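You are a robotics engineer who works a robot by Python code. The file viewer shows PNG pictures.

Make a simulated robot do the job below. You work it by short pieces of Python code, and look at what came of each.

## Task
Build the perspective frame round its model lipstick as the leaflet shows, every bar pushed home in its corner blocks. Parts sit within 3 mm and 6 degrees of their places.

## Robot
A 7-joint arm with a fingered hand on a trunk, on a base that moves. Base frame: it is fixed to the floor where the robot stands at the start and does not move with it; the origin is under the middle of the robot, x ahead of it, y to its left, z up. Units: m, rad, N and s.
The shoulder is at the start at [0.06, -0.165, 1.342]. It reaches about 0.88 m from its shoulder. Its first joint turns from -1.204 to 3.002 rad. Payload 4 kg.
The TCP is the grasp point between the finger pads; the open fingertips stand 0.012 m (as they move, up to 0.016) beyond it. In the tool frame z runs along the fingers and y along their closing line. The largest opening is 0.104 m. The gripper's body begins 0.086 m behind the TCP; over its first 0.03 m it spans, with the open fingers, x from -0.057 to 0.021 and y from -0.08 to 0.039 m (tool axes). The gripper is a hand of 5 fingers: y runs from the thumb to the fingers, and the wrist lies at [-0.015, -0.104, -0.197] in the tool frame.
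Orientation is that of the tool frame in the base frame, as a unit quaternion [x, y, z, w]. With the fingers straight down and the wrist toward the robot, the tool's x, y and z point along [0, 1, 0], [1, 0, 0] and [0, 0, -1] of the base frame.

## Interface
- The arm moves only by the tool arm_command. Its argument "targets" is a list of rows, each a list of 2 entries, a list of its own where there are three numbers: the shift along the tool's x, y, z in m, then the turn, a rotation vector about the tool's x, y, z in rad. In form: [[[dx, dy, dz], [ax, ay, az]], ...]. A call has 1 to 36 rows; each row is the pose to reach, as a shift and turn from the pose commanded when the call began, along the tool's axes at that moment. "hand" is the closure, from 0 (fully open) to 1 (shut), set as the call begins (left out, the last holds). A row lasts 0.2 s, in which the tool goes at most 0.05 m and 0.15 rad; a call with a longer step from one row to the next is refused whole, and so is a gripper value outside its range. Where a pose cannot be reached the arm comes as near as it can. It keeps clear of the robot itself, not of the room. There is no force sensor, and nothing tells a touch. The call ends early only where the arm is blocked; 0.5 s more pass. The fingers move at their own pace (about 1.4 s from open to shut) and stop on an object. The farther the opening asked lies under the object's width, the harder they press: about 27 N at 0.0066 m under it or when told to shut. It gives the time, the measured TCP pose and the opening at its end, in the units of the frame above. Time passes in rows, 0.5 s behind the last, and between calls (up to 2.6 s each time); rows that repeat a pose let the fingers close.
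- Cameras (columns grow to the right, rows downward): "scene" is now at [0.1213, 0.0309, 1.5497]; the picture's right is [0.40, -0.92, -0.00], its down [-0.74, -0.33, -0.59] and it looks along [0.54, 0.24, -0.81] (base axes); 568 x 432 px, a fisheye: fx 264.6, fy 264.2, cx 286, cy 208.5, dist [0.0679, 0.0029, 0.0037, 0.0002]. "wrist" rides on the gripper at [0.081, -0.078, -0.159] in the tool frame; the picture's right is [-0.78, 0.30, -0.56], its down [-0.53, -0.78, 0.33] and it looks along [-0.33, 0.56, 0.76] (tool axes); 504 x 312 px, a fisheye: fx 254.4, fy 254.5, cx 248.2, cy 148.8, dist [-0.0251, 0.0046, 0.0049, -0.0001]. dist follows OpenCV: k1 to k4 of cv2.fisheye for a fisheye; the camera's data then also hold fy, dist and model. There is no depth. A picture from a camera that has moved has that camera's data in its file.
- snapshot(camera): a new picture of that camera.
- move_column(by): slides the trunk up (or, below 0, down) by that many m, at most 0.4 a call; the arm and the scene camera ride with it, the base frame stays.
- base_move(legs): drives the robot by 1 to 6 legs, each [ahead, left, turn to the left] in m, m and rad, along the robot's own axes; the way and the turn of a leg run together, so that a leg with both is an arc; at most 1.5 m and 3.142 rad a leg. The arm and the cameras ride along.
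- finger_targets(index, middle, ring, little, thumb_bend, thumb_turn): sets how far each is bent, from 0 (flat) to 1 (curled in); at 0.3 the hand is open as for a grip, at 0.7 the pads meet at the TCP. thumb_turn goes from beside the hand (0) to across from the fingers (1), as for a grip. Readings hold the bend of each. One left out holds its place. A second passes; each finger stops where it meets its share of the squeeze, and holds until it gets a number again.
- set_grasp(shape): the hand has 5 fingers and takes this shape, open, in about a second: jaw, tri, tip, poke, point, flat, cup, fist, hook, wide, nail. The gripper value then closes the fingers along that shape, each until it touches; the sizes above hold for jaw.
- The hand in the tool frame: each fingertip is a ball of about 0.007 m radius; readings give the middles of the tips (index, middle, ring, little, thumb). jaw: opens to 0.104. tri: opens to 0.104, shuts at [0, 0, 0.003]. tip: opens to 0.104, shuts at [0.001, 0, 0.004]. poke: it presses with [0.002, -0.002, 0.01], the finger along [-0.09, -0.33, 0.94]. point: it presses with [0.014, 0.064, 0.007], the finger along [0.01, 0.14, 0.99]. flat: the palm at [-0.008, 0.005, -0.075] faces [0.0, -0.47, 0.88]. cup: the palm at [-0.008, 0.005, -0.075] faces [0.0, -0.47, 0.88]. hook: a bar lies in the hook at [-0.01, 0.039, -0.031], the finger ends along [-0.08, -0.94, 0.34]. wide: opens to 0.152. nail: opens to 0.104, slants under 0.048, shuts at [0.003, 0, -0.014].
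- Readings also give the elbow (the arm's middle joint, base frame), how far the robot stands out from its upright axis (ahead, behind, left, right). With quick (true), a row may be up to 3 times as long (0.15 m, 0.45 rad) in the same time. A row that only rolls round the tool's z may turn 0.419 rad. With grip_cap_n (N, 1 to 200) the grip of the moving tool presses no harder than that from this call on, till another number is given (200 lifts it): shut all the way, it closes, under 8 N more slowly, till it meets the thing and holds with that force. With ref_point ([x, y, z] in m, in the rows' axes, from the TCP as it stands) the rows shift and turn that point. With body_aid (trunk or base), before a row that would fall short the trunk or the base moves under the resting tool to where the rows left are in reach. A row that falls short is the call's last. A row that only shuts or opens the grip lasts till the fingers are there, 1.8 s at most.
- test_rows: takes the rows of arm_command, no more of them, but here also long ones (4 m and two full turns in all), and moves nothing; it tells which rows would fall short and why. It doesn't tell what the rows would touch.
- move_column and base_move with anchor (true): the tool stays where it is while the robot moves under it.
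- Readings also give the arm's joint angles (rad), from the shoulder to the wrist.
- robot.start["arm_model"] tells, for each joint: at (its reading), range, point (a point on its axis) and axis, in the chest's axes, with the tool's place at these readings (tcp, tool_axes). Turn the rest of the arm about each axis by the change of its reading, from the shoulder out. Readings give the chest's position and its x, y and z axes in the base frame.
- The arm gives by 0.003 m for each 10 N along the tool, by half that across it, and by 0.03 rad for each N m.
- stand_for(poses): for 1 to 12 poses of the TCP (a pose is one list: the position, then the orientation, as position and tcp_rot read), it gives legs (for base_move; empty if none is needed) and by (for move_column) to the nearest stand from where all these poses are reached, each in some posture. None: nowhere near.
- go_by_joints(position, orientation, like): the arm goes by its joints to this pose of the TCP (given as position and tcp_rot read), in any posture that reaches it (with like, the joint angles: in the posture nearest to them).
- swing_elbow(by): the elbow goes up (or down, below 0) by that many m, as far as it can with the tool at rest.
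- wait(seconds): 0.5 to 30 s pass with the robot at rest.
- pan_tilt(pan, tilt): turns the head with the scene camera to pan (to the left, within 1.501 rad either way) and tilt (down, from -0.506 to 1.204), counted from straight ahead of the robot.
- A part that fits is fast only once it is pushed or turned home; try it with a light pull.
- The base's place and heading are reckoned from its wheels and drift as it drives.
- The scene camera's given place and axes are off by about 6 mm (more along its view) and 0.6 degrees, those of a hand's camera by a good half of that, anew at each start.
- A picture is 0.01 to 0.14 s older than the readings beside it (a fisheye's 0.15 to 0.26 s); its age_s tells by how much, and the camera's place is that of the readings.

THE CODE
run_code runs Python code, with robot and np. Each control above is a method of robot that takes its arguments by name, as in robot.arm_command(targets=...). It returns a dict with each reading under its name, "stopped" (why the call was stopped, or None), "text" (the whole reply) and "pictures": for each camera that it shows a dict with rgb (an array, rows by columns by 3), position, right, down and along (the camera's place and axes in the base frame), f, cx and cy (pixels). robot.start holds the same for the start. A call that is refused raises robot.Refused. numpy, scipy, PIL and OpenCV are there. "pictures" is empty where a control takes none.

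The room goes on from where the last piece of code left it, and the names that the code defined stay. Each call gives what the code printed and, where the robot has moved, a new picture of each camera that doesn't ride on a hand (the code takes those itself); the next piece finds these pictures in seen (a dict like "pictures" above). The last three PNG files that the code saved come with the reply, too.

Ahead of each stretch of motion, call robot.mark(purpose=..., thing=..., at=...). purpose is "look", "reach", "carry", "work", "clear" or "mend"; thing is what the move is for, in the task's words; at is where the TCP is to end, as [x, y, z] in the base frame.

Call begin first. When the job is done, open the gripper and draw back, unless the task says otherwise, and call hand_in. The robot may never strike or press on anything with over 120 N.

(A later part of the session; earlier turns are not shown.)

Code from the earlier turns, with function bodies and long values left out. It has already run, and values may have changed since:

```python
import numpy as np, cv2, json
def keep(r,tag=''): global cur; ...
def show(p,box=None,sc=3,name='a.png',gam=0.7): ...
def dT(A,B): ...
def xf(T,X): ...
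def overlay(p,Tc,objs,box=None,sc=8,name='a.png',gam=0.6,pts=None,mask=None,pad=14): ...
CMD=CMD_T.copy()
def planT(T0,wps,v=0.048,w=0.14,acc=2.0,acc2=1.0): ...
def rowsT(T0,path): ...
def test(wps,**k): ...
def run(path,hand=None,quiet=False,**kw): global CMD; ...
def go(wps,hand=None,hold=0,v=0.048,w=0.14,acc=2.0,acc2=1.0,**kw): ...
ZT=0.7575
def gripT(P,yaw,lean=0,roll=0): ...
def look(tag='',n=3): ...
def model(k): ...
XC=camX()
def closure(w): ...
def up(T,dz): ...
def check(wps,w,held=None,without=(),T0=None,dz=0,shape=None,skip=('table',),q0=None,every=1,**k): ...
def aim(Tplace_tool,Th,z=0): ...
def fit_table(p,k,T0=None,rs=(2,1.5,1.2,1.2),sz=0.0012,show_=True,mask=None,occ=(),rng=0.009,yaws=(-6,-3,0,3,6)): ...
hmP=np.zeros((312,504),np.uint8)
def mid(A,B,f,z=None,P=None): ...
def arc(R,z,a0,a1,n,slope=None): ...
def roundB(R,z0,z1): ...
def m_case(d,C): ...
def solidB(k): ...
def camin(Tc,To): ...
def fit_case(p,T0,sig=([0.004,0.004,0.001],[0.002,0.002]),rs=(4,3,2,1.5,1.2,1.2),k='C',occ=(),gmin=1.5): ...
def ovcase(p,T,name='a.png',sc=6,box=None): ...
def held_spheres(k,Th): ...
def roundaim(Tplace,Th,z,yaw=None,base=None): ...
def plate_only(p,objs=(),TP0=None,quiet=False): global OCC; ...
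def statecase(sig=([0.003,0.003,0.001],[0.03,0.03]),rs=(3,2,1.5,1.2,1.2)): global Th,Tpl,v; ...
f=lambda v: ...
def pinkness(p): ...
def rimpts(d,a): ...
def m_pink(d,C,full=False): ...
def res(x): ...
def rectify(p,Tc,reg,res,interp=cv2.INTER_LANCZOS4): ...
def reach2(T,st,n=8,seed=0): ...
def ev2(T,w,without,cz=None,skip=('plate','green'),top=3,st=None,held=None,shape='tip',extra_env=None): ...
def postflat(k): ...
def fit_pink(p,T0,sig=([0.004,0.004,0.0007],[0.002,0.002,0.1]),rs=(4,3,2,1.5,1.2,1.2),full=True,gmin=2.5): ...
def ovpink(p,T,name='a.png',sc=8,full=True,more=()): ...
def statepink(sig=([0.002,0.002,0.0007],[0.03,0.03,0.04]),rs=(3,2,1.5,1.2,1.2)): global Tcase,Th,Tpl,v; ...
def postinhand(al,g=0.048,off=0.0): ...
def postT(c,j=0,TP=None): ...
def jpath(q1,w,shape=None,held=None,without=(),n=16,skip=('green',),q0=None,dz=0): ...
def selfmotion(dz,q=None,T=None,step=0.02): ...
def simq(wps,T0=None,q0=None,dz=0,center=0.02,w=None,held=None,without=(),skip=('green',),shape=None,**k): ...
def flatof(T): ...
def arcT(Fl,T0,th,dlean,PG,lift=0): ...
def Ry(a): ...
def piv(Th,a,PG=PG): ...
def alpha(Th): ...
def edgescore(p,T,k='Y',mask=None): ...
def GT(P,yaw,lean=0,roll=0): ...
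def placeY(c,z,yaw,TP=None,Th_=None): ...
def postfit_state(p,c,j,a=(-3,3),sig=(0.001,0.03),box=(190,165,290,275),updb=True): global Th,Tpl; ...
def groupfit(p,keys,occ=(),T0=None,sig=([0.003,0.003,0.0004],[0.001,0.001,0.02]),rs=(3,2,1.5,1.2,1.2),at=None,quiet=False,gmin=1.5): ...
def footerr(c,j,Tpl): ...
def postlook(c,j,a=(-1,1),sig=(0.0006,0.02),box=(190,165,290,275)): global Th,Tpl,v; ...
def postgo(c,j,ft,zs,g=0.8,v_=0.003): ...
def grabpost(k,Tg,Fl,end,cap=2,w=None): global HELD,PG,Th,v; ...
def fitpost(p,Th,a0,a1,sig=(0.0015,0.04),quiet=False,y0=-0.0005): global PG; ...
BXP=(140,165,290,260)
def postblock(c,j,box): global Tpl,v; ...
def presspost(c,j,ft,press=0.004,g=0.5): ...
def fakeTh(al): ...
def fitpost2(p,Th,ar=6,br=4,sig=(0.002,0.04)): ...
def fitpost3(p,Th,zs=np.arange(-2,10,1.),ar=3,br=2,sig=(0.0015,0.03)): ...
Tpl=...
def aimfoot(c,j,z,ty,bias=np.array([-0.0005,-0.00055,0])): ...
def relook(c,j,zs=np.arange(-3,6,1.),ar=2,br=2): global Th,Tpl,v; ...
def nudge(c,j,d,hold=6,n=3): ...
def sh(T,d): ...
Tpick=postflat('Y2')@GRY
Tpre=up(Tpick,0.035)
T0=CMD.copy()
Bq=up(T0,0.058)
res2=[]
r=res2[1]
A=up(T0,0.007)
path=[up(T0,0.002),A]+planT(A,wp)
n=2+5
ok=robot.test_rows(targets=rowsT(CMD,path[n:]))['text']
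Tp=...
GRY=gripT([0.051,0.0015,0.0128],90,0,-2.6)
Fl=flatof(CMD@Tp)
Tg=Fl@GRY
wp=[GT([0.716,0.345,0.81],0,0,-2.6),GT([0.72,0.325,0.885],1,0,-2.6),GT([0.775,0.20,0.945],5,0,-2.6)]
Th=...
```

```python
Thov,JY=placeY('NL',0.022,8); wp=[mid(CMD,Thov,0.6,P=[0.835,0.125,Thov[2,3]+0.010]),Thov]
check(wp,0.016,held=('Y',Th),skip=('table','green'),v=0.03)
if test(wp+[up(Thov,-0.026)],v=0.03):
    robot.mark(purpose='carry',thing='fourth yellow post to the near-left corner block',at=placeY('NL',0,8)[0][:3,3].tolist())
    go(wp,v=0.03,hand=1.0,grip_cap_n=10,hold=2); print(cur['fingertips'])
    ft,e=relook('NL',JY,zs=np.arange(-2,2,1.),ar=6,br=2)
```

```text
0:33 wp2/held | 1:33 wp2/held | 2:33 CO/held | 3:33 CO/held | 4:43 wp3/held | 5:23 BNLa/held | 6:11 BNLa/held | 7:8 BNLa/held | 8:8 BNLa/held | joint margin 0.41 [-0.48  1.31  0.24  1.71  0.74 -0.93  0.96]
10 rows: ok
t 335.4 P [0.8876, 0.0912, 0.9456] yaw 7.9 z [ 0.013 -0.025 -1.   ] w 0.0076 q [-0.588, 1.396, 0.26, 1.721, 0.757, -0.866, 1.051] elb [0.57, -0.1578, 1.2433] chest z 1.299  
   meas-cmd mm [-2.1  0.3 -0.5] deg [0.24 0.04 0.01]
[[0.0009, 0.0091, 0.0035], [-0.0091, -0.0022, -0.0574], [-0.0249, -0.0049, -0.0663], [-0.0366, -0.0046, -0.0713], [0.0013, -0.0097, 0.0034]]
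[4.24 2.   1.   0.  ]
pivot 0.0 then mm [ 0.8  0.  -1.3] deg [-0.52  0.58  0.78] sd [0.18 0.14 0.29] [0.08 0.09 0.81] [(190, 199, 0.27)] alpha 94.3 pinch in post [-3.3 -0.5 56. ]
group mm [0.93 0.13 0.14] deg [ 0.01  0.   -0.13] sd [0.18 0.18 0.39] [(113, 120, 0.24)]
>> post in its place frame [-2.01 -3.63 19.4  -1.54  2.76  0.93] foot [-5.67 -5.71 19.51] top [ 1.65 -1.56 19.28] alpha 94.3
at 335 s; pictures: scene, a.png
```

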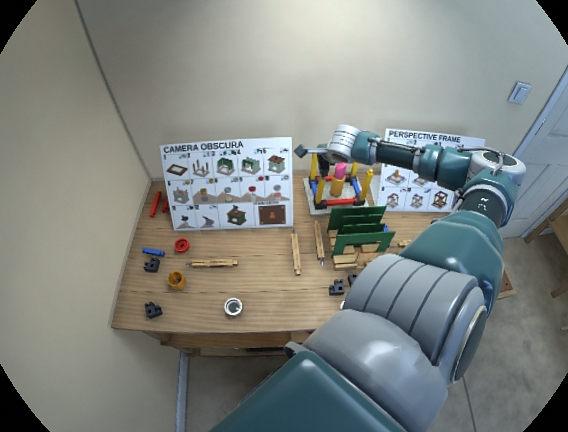

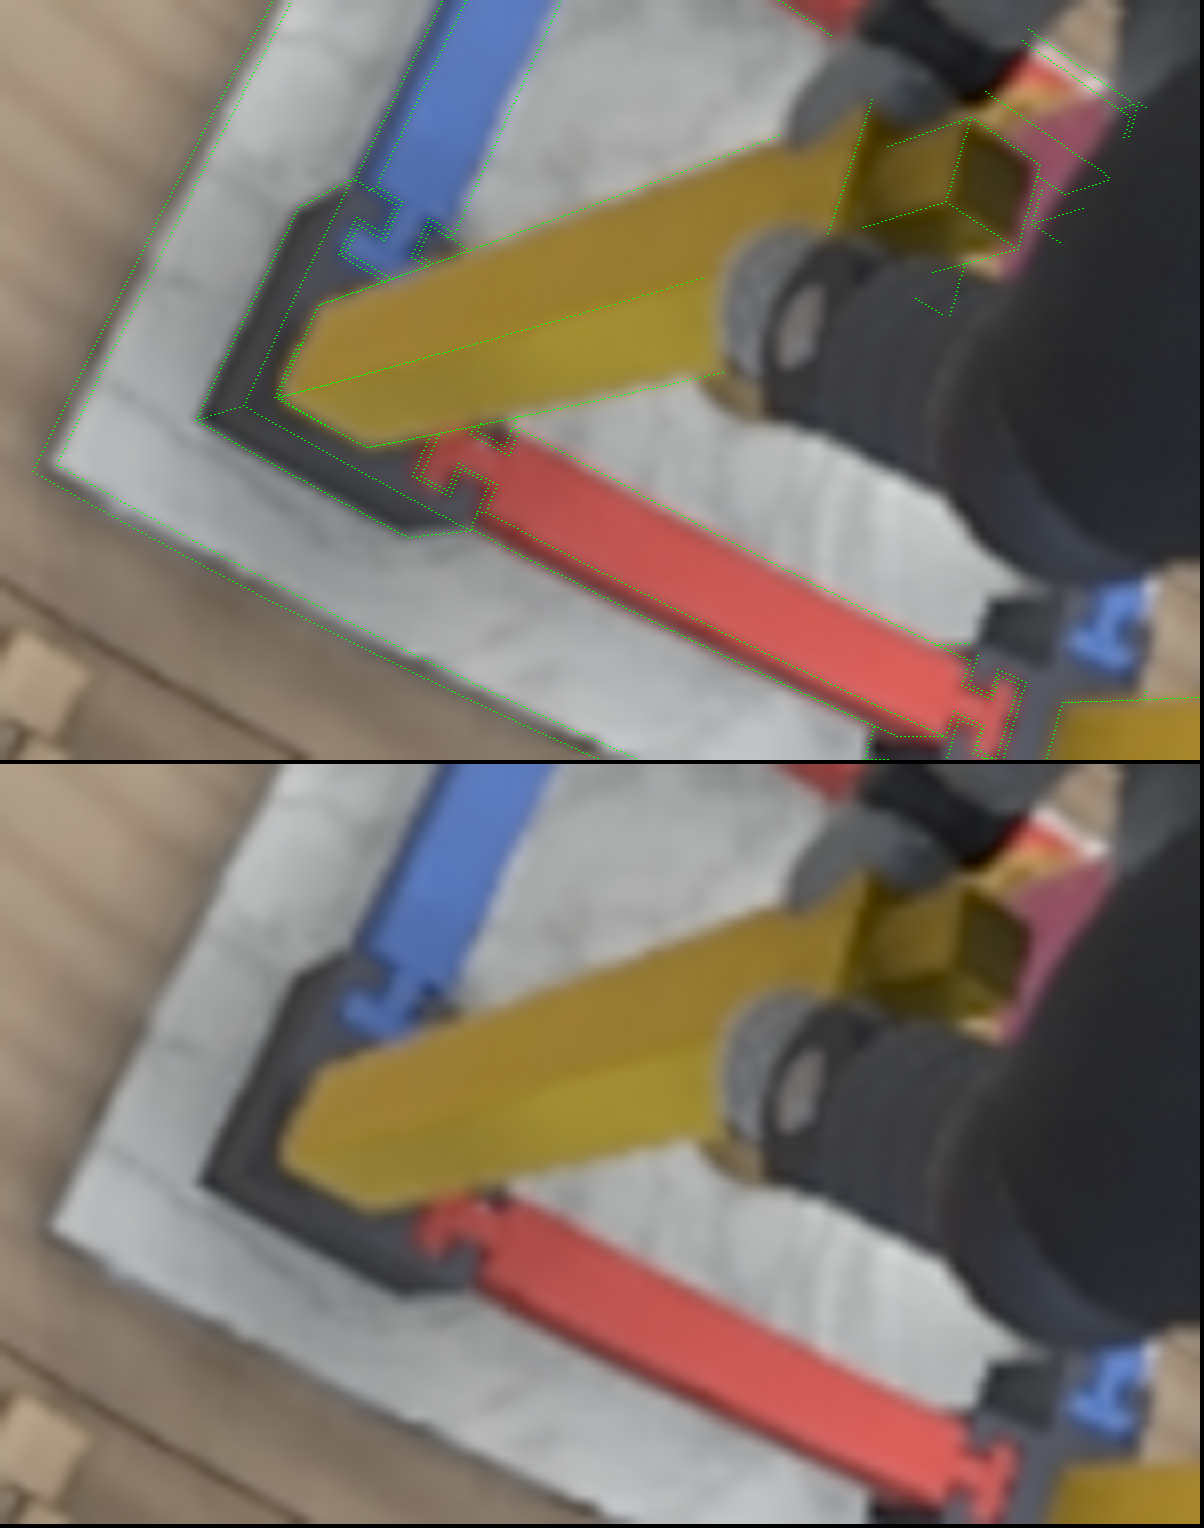

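```python
BIAS=np.array([-0.25,-0.25,0])
go([aimfoot('NL',JY,0.0165,2.76,BIAS/1e3)],v=0.004,w=0.02,acc=1,acc2=0.5,hold=3); print(cur['gripper_width'],cur['fingertips'])
ft,e=postlook('NL',JY,a=(-2,2),sig=(0.001,0.03),box=BXP)
```

```text
t 336.9 P [0.8907, 0.0855, 0.9434] yaw 6.9 z [ 0.036 -0.026 -0.999] w 0.0076 q [-0.586, 1.377, 0.258, 1.721, 0.71, -0.866, 1.079] elb [0.5702, -0.1585, 1.2403] chest z 1.299  
   meas-cmd mm [-1.4 -0.3  0.2] deg [-0.01  0.23  0.02]
0.0076 [[0.0009, 0.0091, 0.0035], [-0.0091, -0.0022, -0.0574], [-0.0249, -0.0049, -0.0663], [-0.0366, -0.0046, -0.0713], [0.0013, -0.0097, 0.0034]]
pivot 0.0 then mm [ 0.1  0.1 -0.1] deg [-0.    0.09  0.65] sd [0.18 0.14 0.28] [0.08 0.09 0.8 ] [(190, 199, 0.21)] alpha 94.4 pinch in post [-3.3 -0.6 56. ]
group mm [0.75 0.09 0.13] deg [ 0.   -0.    0.11] sd [0.16 0.16 0.38] [(130, 136, 0.17)]
>> post in its place frame [ 2.87  0.5  16.65 -0.18  2.77  0.4 ] foot [-0.81  0.26 16.74] top [ 6.55  0.75 16.57] alpha 94.4
at 337 s; pictures: scene, a.png
```

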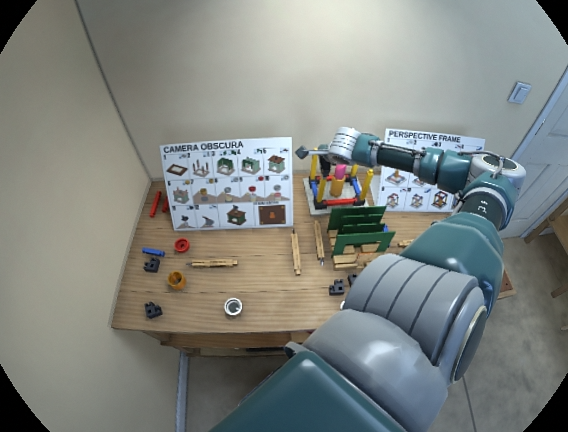

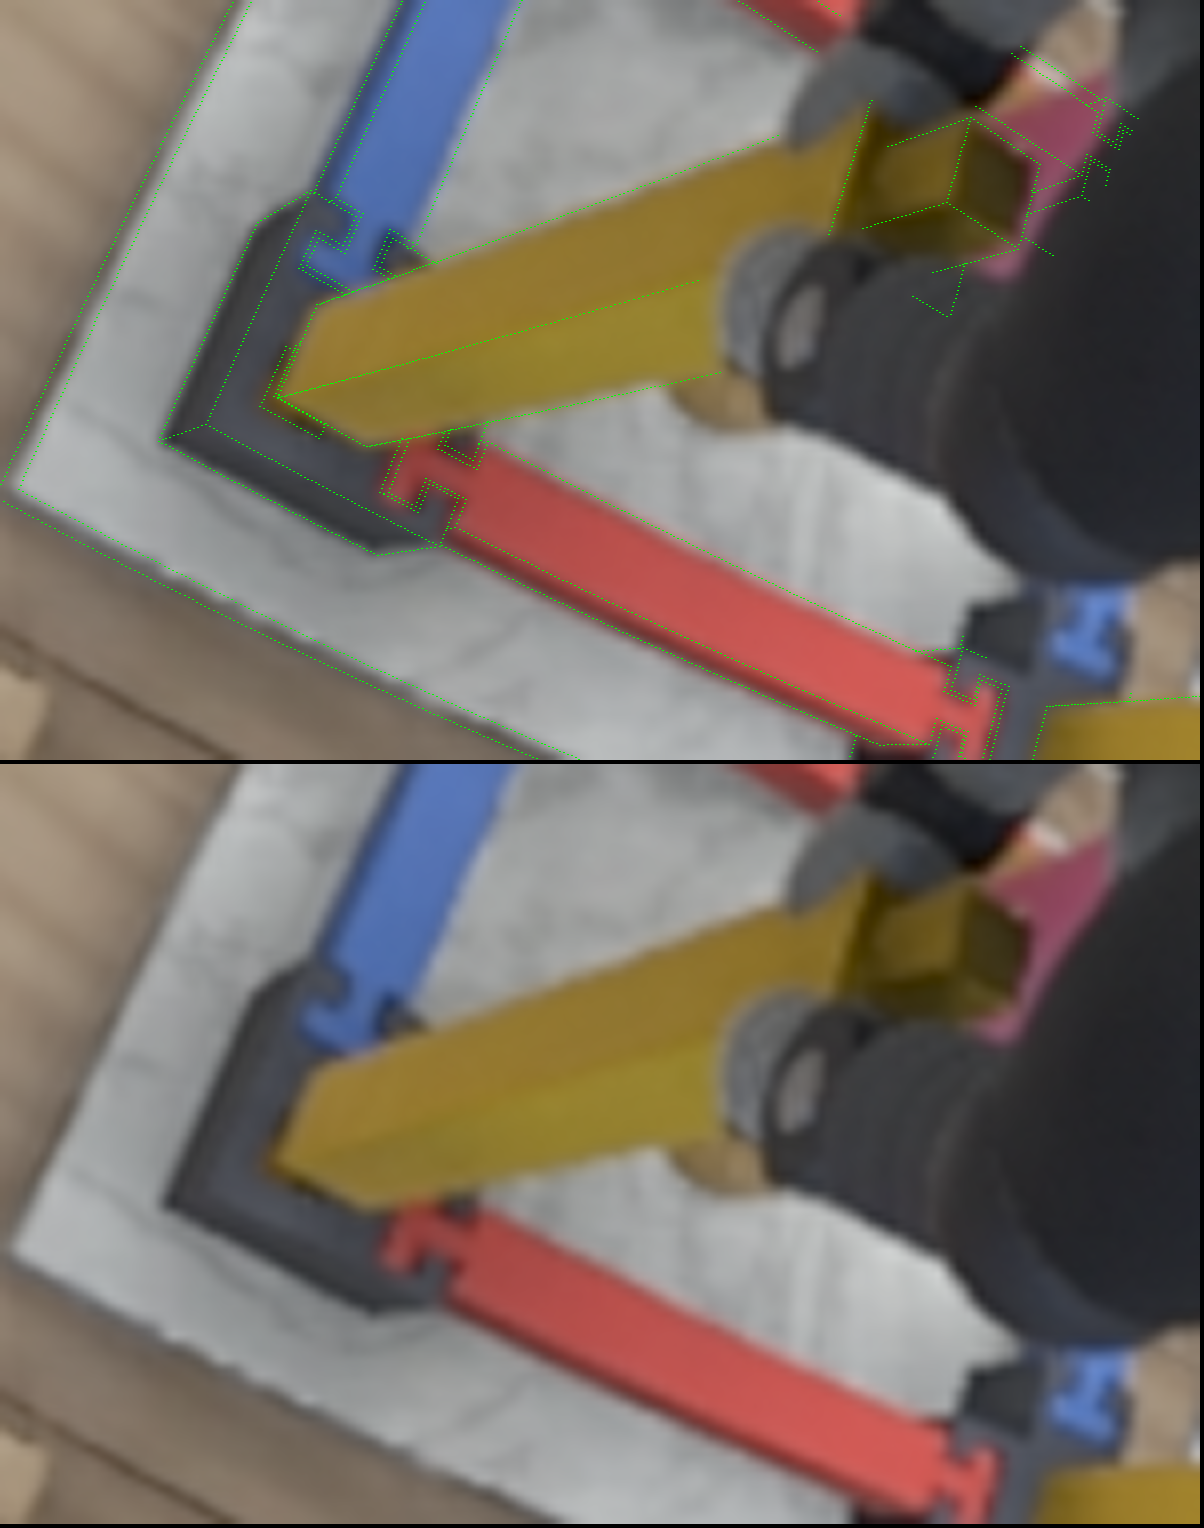

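```python
robot.mark(purpose='work',thing='push the fourth yellow post into the near-left block',at=aim(postT('NL',JY,Tpl),Th,0)[:3,3].tolist())
nudge('NL',JY,[0.6,-0.35,-2.6],hold=1,n=3); print(cur['gripper_width'],cur['fingertips'])
ft,e=postlook('NL',JY,a=(-1,1),sig=(0.001,0.02),box=BXP)
```

```text
t 337.8 P [0.8906, 0.0855, 0.9399] yaw 6.9 z [ 0.036 -0.026 -0.999] w 0.0076 q [-0.579, 1.379, 0.244, 1.717, 0.705, -0.859, 1.086] elb [0.5717, -0.1546, 1.2378] chest z 1.299  
   meas-cmd mm [-1.3  0.4 -0.7] deg [-0.01  0.23  0.02]
0.0076 [[0.0009, 0.0091, 0.0035], [-0.0091, -0.0022, -0.0574], [-0.0249, -0.0049, -0.0663], [-0.0366, -0.0046, -0.0713], [0.0013, -0.0097, 0.0034]]
pivot 0.0 then mm [-0.   0.1 -0. ] deg [ 0.02 -0.13  0.13] sd [0.18 0.14 0.29] [0.08 0.08 0.7 ] [(189, 199, 0.21)] alpha 94.3 pinch in post [-3.3 -0.6 56. ]
group mm [ 0.35 -0.16 -0.  ] deg [ 0.   -0.   -0.04] sd [0.16 0.16 0.38] [(131, 139, 0.17)]
>> post in its place frame [ 3.57  1.03 14.05 -0.16  2.59  0.63] foot [ 0.12  0.8  14.12] top [ 7.02  1.25 13.97] alpha 94.3
at 338 s; pictures: scene, a.png
```

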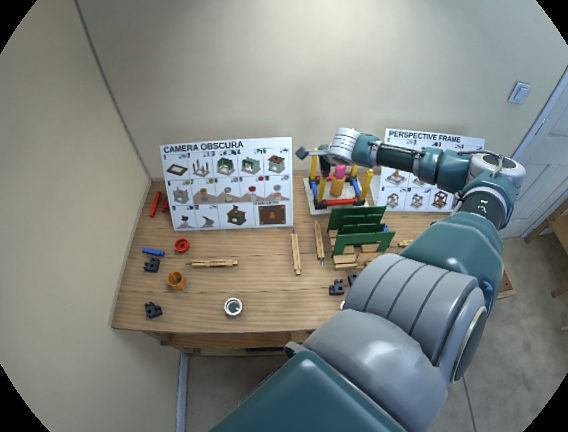

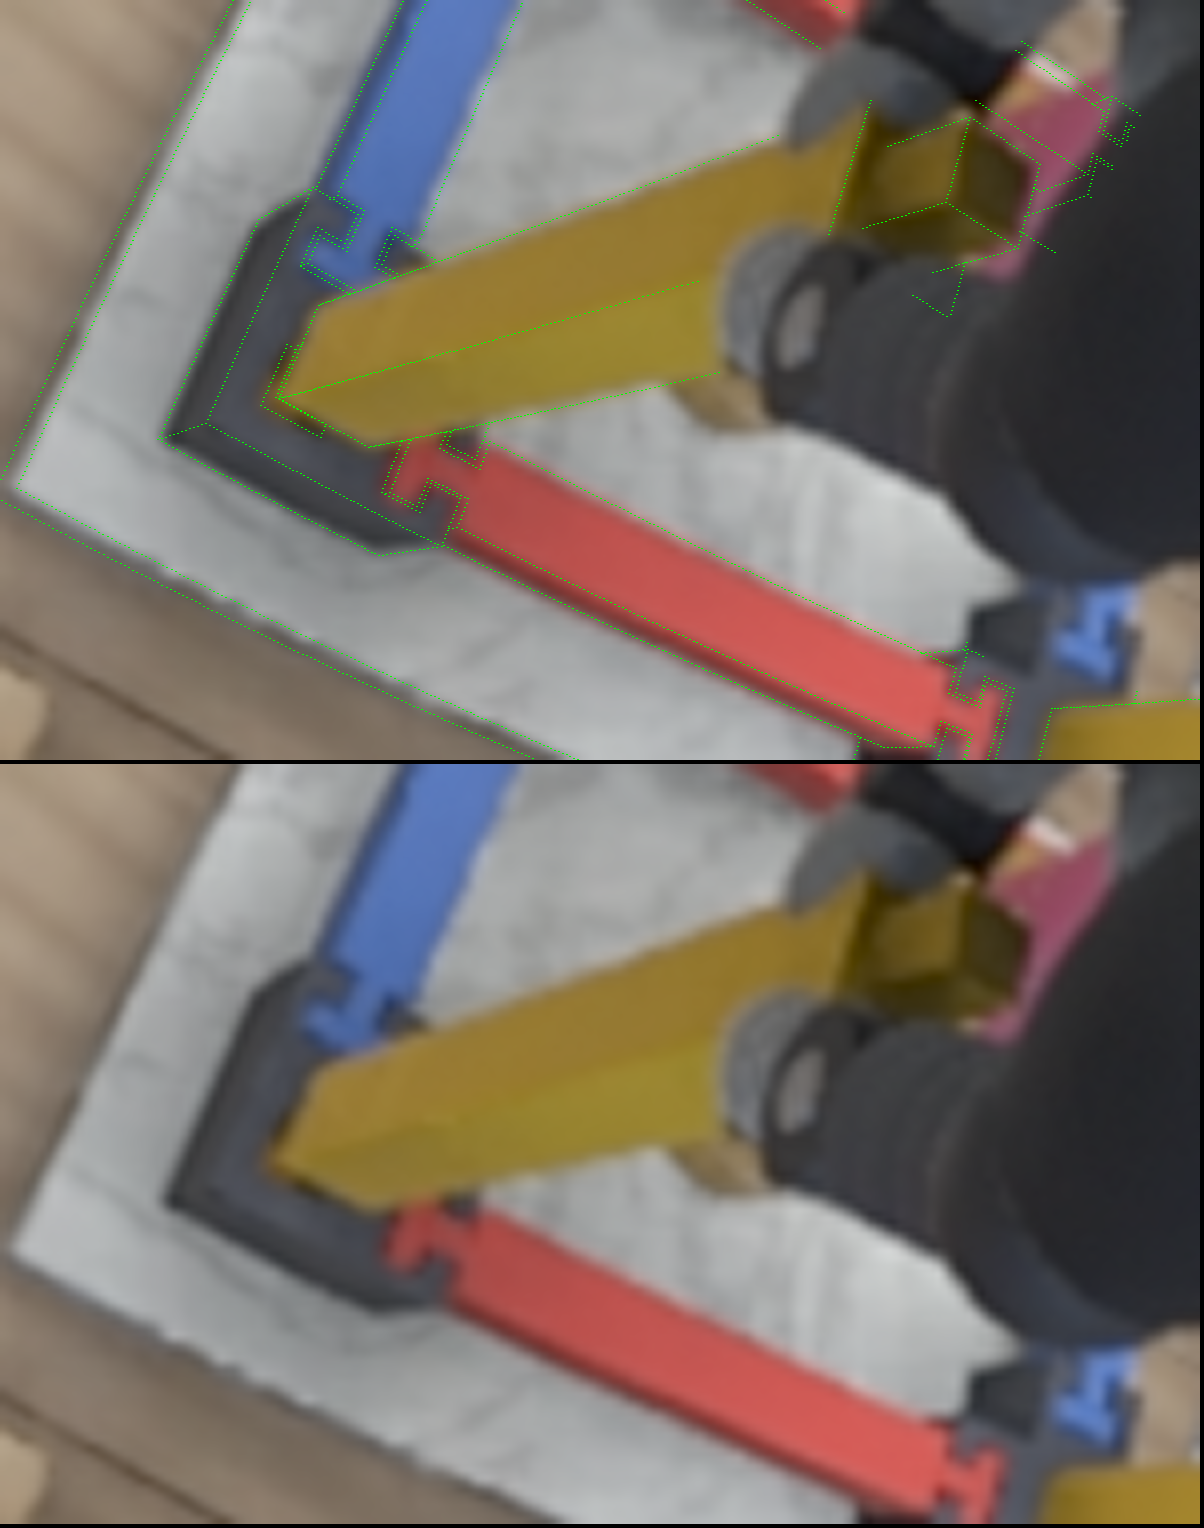

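```python
nudge('NL',JY,[-0.25,-1.1,-0.5],hold=1,n=2)
ft,e=postlook('NL',JY,a=(-1,1),sig=(0.001,0.02),box=BXP)
if np.abs(ft[:2]-BIAS[:2]).max()<0.5:
    nudge('NL',JY,[0,0,-5.5],hold=1,n=4); print(cur['gripper_width'],cur['fingertips'])
    ft,e=relook('NL',JY,zs=np.arange(-1,6,1.),ar=2,br=1)
```

```text
t 338.6 P [0.8876, 0.0847, 0.9403] yaw 6.9 z [ 0.036 -0.026 -0.999] w 0.0076 q [-0.586, 1.372, 0.255, 1.724, 0.702, -0.864, 1.084] elb [0.5692, -0.1573, 1.2363] chest z 1.299  
   meas-cmd mm [-3.2 -0.5  0.2] deg [-0.01  0.23  0.02]
pivot 0.0 then mm [ 0.1  0.1 -0.1] deg [-0.05  0.25  0.03] sd [0.18 0.14 0.28] [0.08 0.09 0.72] [(192, 200, 0.23)] alpha 94.5 pinch in post [-3.4 -0.6 56.2]
group mm [-0.48 -1.14  0.08] deg [0.01 0.   0.26] sd [0.18 0.16 0.38] [(125, 130, 0.21)]
>> post in its place frame [ 2.54 -1.38 14.02 -0.25  2.84  0.38] foot [-1.23 -1.72 14.12] top [ 6.32 -1.04 13.93] alpha 94.5
at 339 s; pictures: scene, a.png
```

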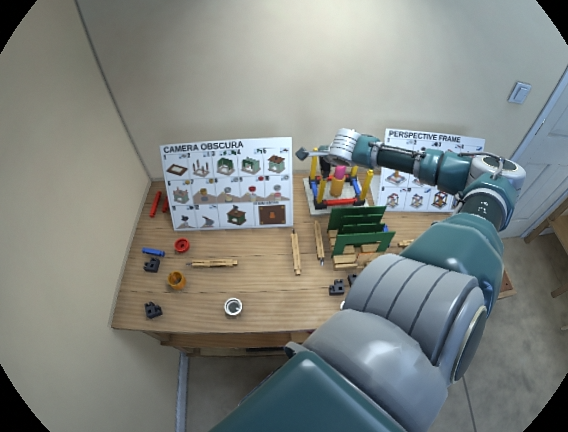

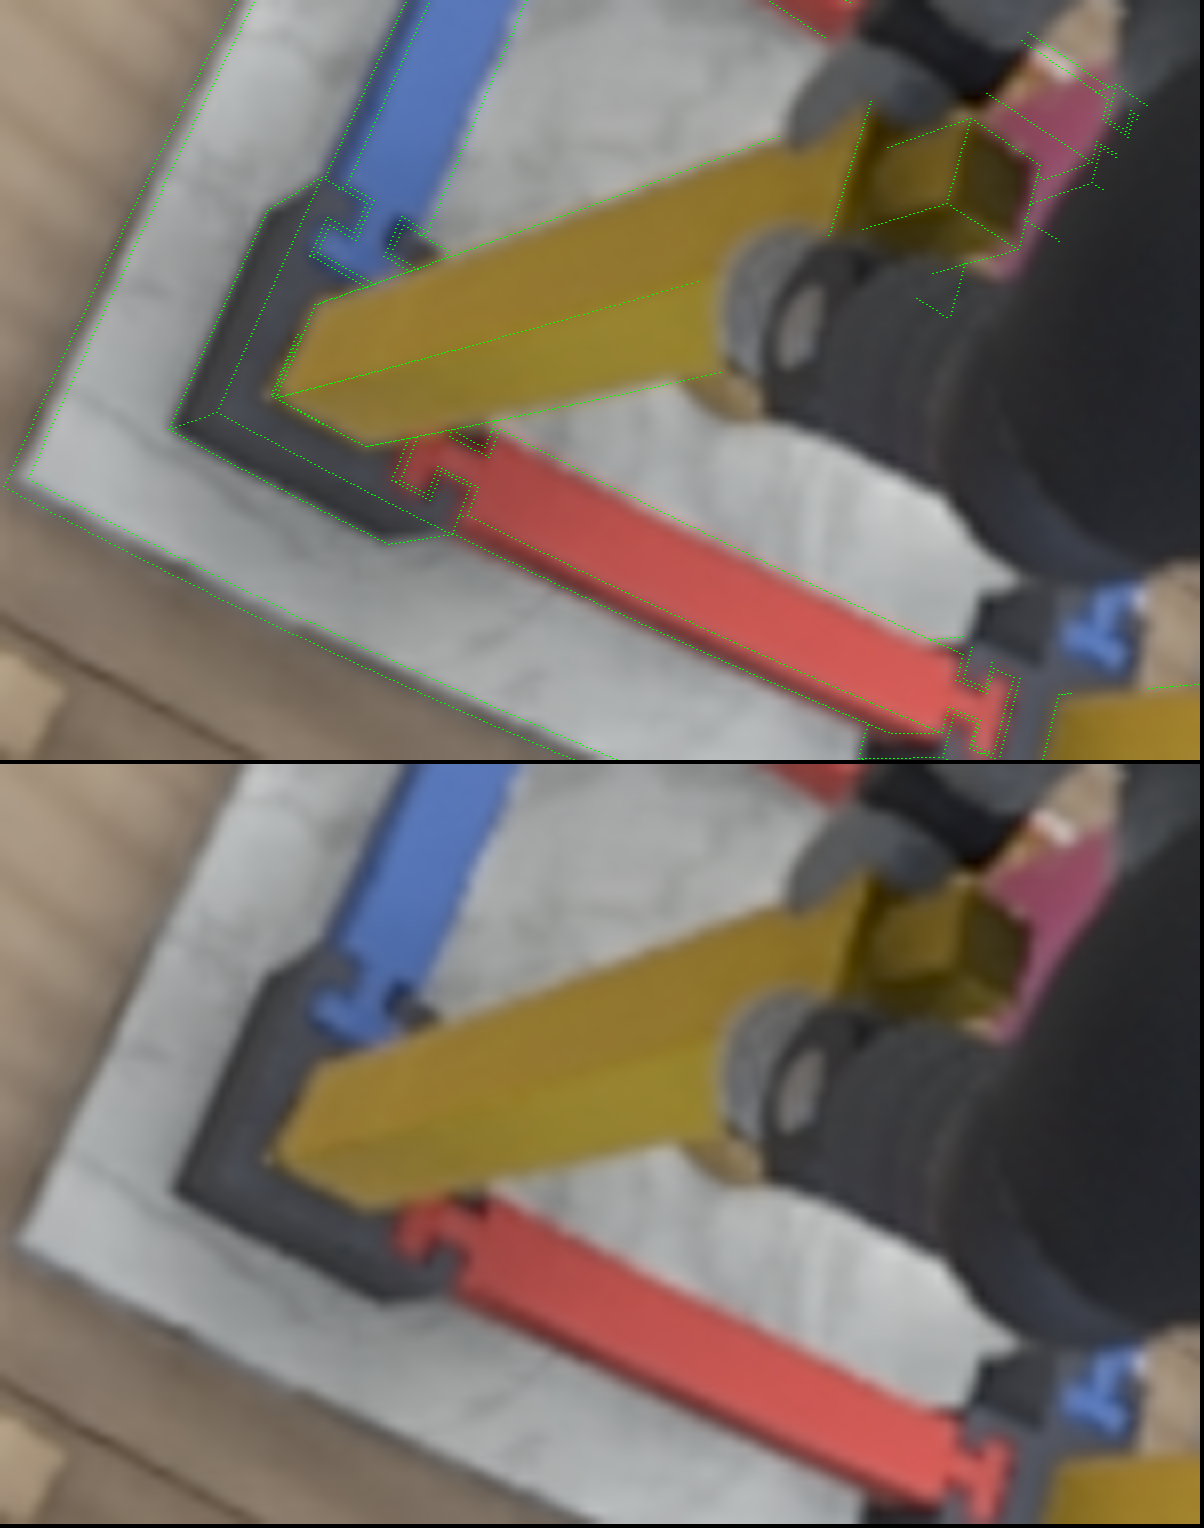

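```python
nudge('NL',JY,[0.3,0.15,-1.0],hold=1,n=2)
ft,e=postlook('NL',JY,a=(-1,1),sig=(0.001,0.02),box=BXP)
if np.abs(ft[:2]-BIAS[:2]).max()<0.55:
    nudge('NL',JY,[0,0,-5.5],hold=1,n=4); print(cur['gripper_width'],cur['fingertips'])
    ft,e=relook('NL',JY,zs=np.arange(-1,6,1.),ar=2,br=1)
```

```text
t 339.3 P [0.8885, 0.0861, 0.9376] yaw 6.9 z [ 0.036 -0.026 -0.999] w 0.0076 q [-0.583, 1.374, 0.246, 1.721, 0.7, -0.86, 1.087] elb [0.5692, -0.1573, 1.2363] chest z 1.299  
   meas-cmd mm [-2.5  1.1 -1.5] deg [-0.01  0.23  0.02]
pivot 1.0 then mm [-1.1  0.1  0.9] deg [ 0.57 -0.72 -0.1 ] sd [0.19 0.14 0.28] [0.09 0.09 0.79] [(192, 205, 0.27)] alpha 94.8 pinch in post [-2.8 -0.6 55.5]
group mm [-0.51  0.07  0.09] deg [ 0.   0.  -0.2] sd [0.17 0.17 0.38] [(123, 132, 0.26)]
>> post in its place frame [ 2.18 -1.12 12.81  0.37  3.07  0.75] foot [-1.91 -0.66 12.92] top [ 6.27 -1.58 12.7 ] alpha 94.8
at 339 s; pictures: scene, a.png
```

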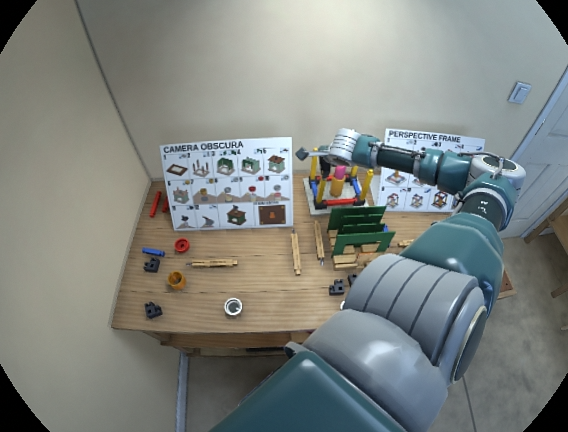

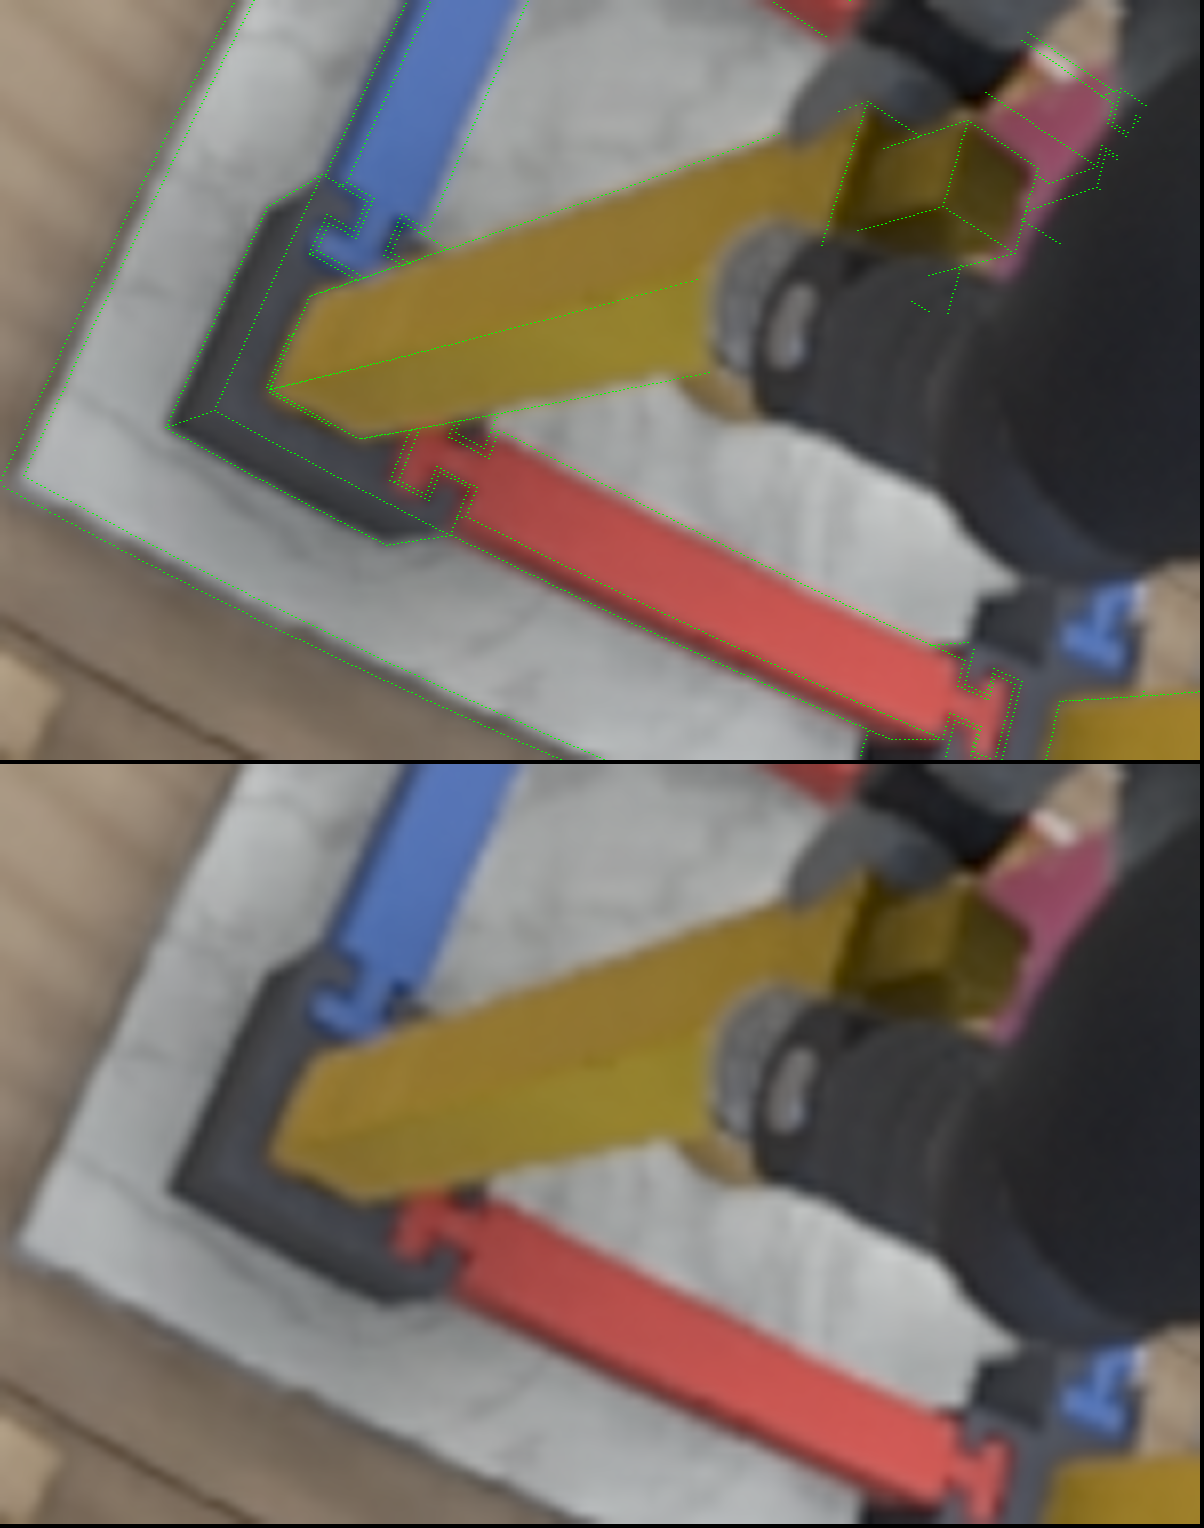

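```python
nudge('NL',JY,[1.3,0.2,0.6],hold=2,n=2); print(cur['gripper_width'],cur['fingertips'])
ft,e=postlook('NL',JY,a=(-2,2),sig=(0.001,0.02),box=BXP)
```

```text
t 340.2 P [0.8891, 0.0843, 0.9386] yaw 6.9 z [ 0.036 -0.026 -0.999] w 0.0078 q [-0.585, 1.372, 0.25, 1.717, 0.702, -0.859, 1.082] elb [0.5692, -0.1573, 1.2363] chest z 1.299  
   meas-cmd mm [-2.2  0.6 -1.1] deg [-0.01  0.23  0.02]
0.0078 [[0.0009, 0.0091, 0.0035], [-0.0091, -0.0022, -0.0574], [-0.0248, -0.0034, -0.0666], [-0.0366, -0.0046, -0.0713], [0.002, -0.0115, 0.0026]]
pivot 0.0 then mm [-0.2  0.1  0.2] deg [-0.25  0.05 -0.81] sd [0.18 0.14 0.28] [0.08 0.09 0.73] [(194, 206, 0.29)] alpha 94.9 pinch in post [-2.6 -0.6 55.4]
group mm [ 0.46 -0.31  0.11] deg [0.01 0.   0.11] sd [0.16 0.16 0.38] [(130, 137, 0.21)]
>> post in its place frame [ 2.81 -1.41 13.46  0.07  3.14 -0.35] foot [-1.37 -1.3  13.57] top [ 6.98 -1.51 13.34] alpha 94.9
at 340 s; pictures: scene, a.png
```

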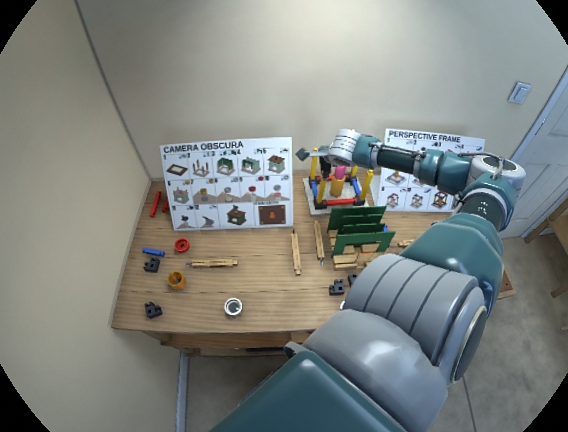

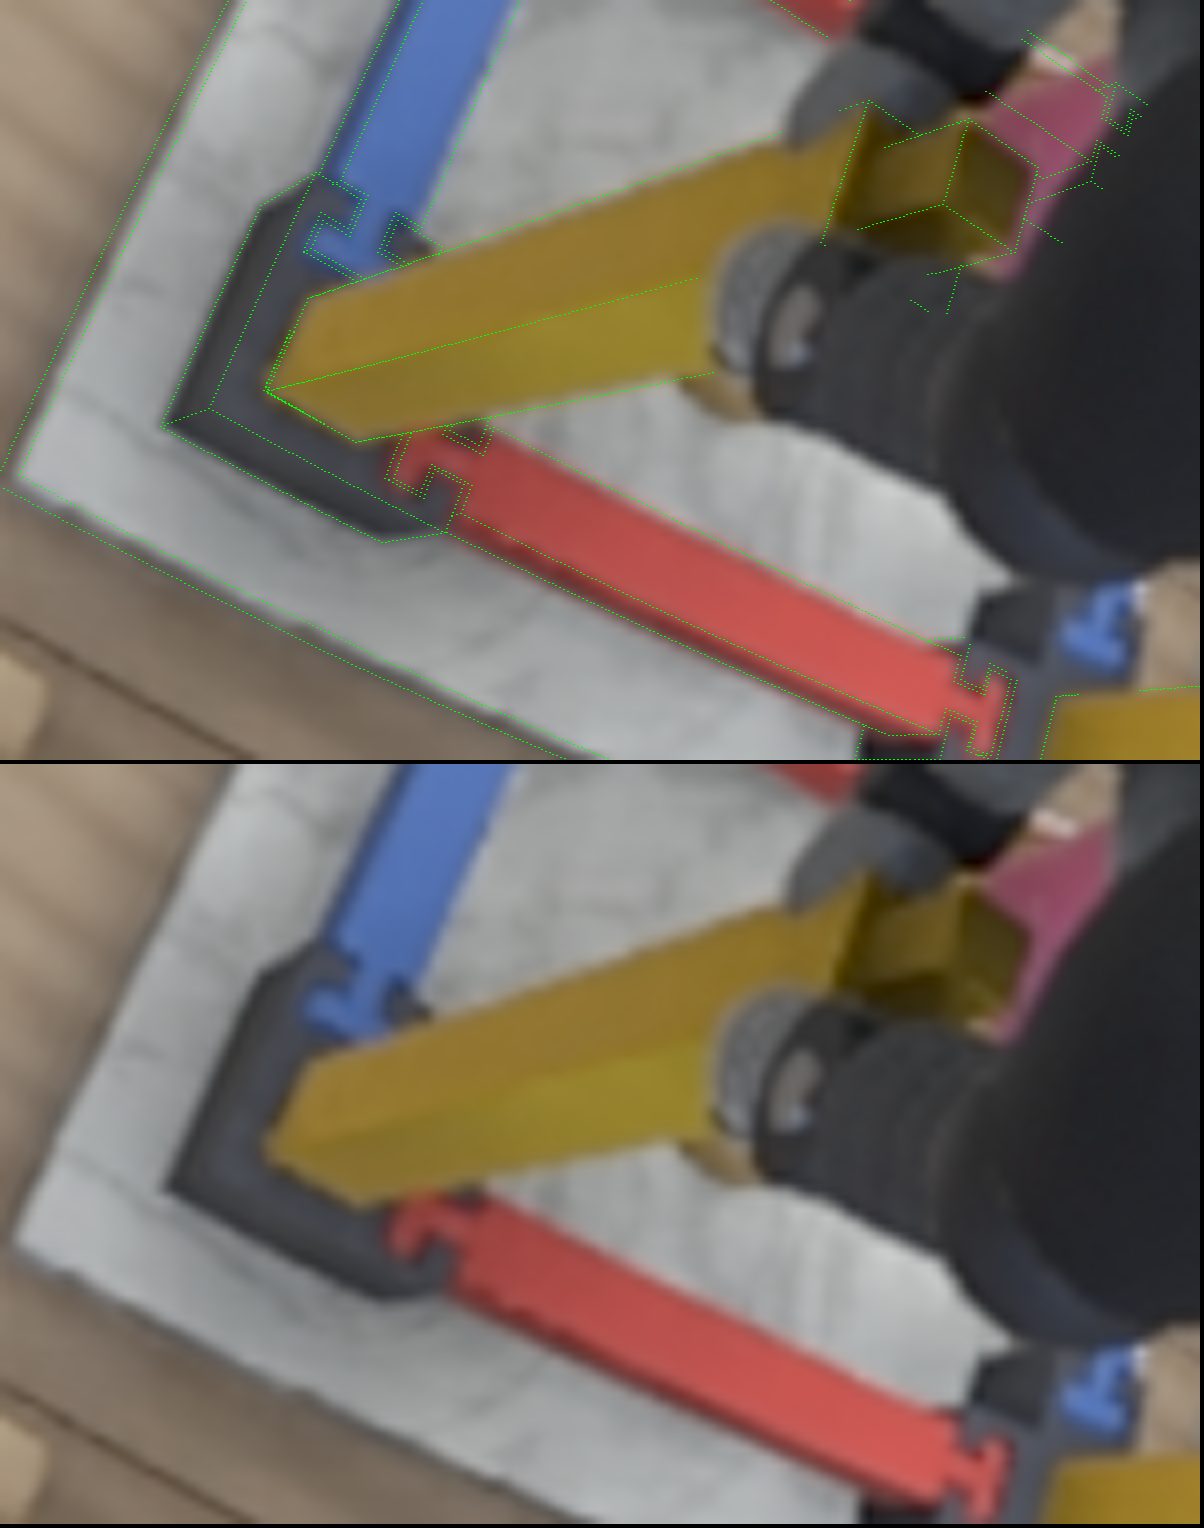

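```python
nudge('NL',JY,[1.0,0.7,0],hold=2,n=2); print(cur['gripper_width'],cur['fingertips'])
ft,e=postlook('NL',JY,a=(-2,2),sig=(0.001,0.02),box=BXP)
if np.abs(ft[:2]-BIAS[:2]).max()<0.6:
    nudge('NL',JY,[0,0,-5.5],hold=1,n=4); print(cur['gripper_width'],cur['fingertips'])
    ft,e=relook('NL',JY,zs=np.arange(-1,6,1.),ar=2,br=1)
```

```text
t 341.1 P [0.8907, 0.0828, 0.9389] yaw 6.9 z [ 0.036 -0.026 -0.999] w 0.0078 q [-0.586, 1.37, 0.253, 1.714, 0.705, -0.855, 1.077] elb [0.5692, -0.1573, 1.2363] chest z 1.299  
   meas-cmd mm [-1.4  0.  -0.8] deg [-0.01  0.23  0.02]
0.0078 [[0.0009, 0.0091, 0.0035], [-0.0091, -0.0022, -0.0574], [-0.0248, -0.0034, -0.0666], [-0.0366, -0.0046, -0.0713], [0.002, -0.0115, 0.0026]]
pivot 0.0 then mm [0.  0.1 0. ] deg [-0.24  0.5  -0.29] sd [0.18 0.14 0.27] [0.08 0.09 0.76] [(198, 208, 0.27)] alpha 95.4 pinch in post [-2.6 -0.6 55.3]
group mm [ 0.82 -1.17  0.13] deg [0.01 0.   0.16] sd [0.17 0.16 0.38] [(129, 139, 0.26)]
>> post in its place frame [ 3.28 -1.2  13.68 -0.19  3.64 -0.68] foot [-1.56 -1.42 13.83] top [ 8.13 -0.98 13.53] alpha 95.4
at 341 s; pictures: scene, a.png
```

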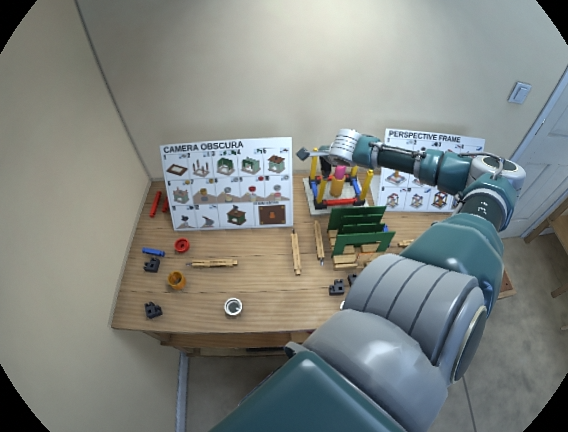

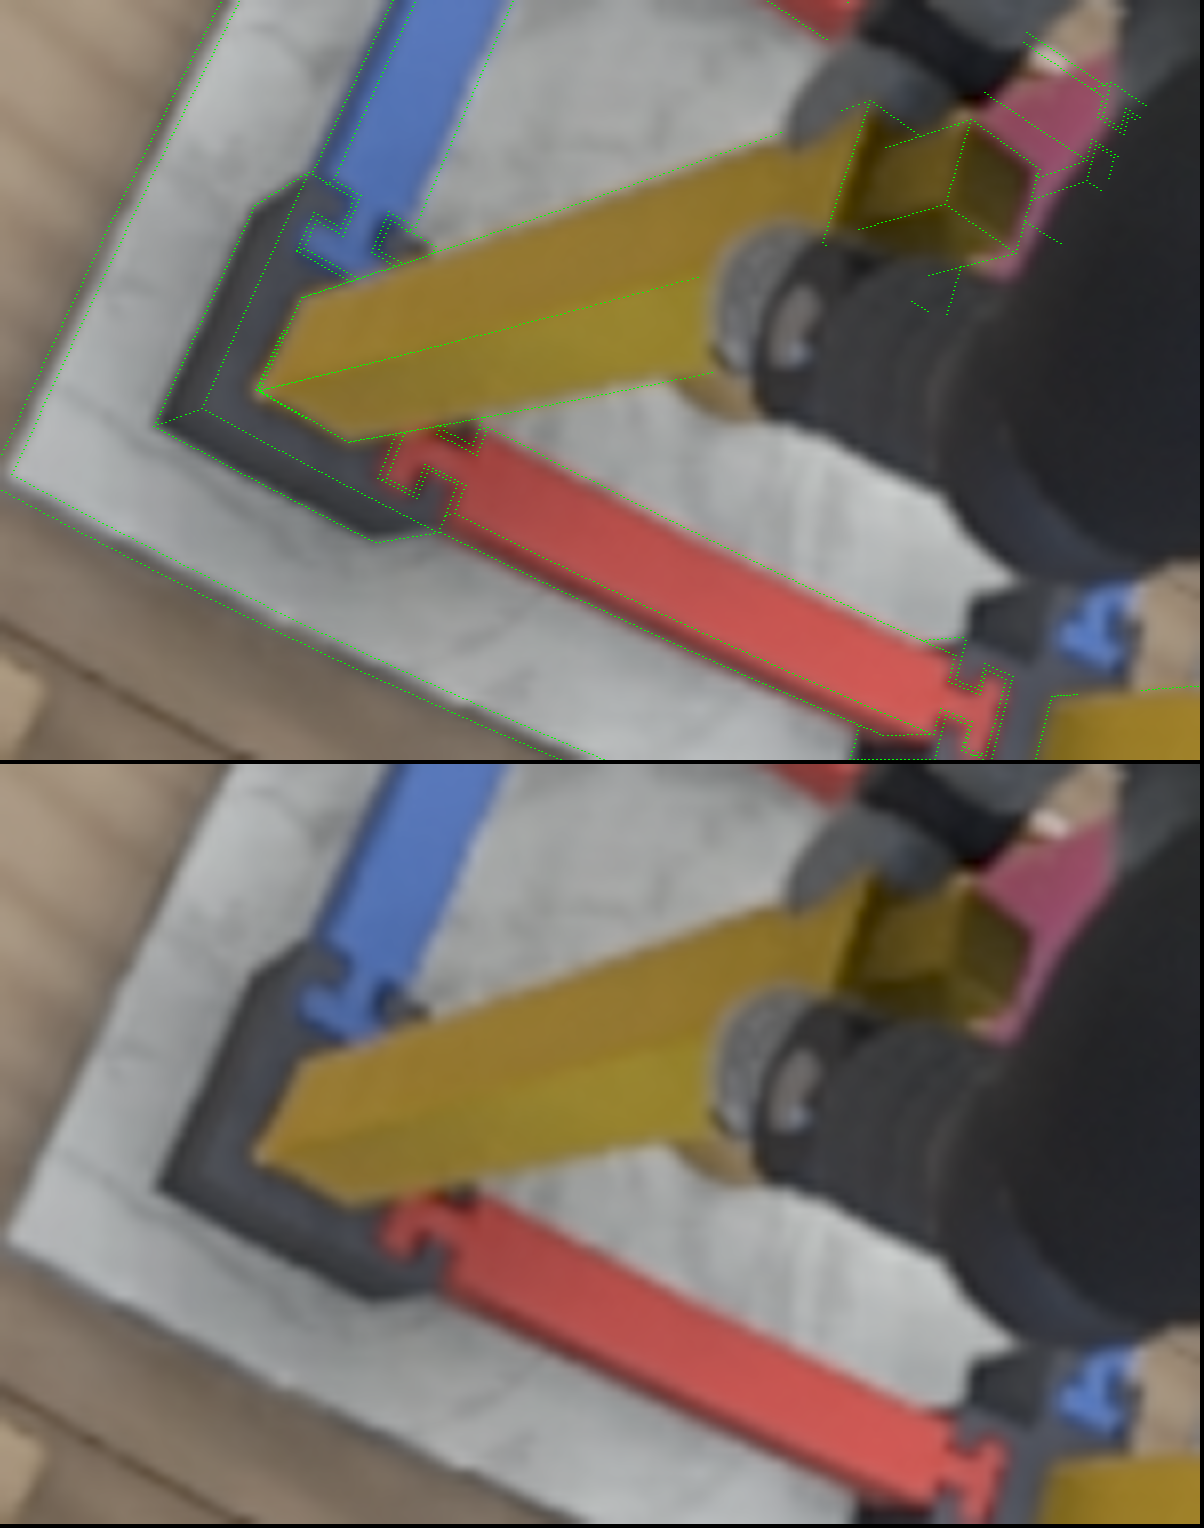

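```python
BIAS=np.array([-0.45,-0.45,0])
Tq=CMD@postT('NL',JY,Tpl)
run([sh(CMD,[0,0,1.0]),sh(CMD,[0.2,0,1.8]),sh(CMD,[0.7,0.3,1.8]),sh(CMD,[1.0,0.5,1.6])]+[sh(CMD,[1.0,0.5,1.6])]*2); print(cur['gripper_width'],cur['fingertips'])
ft,e=postlook('NL',JY,a=(-2,2),sig=(0.001,0.02),box=BXP)
```

```text
t 342.5 P [0.891, 0.0816, 0.9412] yaw 6.9 z [ 0.036 -0.026 -0.999] w 0.0078 q [-0.593, 1.367, 0.269, 1.714, 0.71, -0.859, 1.065] elb [0.5688, -0.1573, 1.2326] chest z 1.299  
   meas-cmd mm [-1.8 -0.3 -0.1] deg [-0.01  0.23  0.02]
0.0078 [[0.0009, 0.0091, 0.0035], [-0.0091, -0.0022, -0.0574], [-0.0248, -0.0034, -0.0666], [-0.0366, -0.0046, -0.0713], [0.002, -0.0115, 0.0026]]
pivot -1.0 then mm [-0.   0.1  0.1] deg [ 0.3   0.25 -0.45] sd [0.18 0.14 0.27] [0.08 0.08 0.73] [(196, 205, 0.24)] alpha 94.6 pinch in post [-2.6 -0.6 55.2]
group mm [-0.03 -0.74  0.1 ] deg [ 0.01 -0.   -0.03] sd [0.16 0.16 0.39] [(131, 139, 0.22)]
>> post in its place frame [ 5.46  0.09 15.94  0.12  2.92 -1.01] foot [ 1.57  0.28 16.03] top [ 9.34 -0.1  15.84] alpha 94.6
at 342 s; pictures: scene, a.png
```

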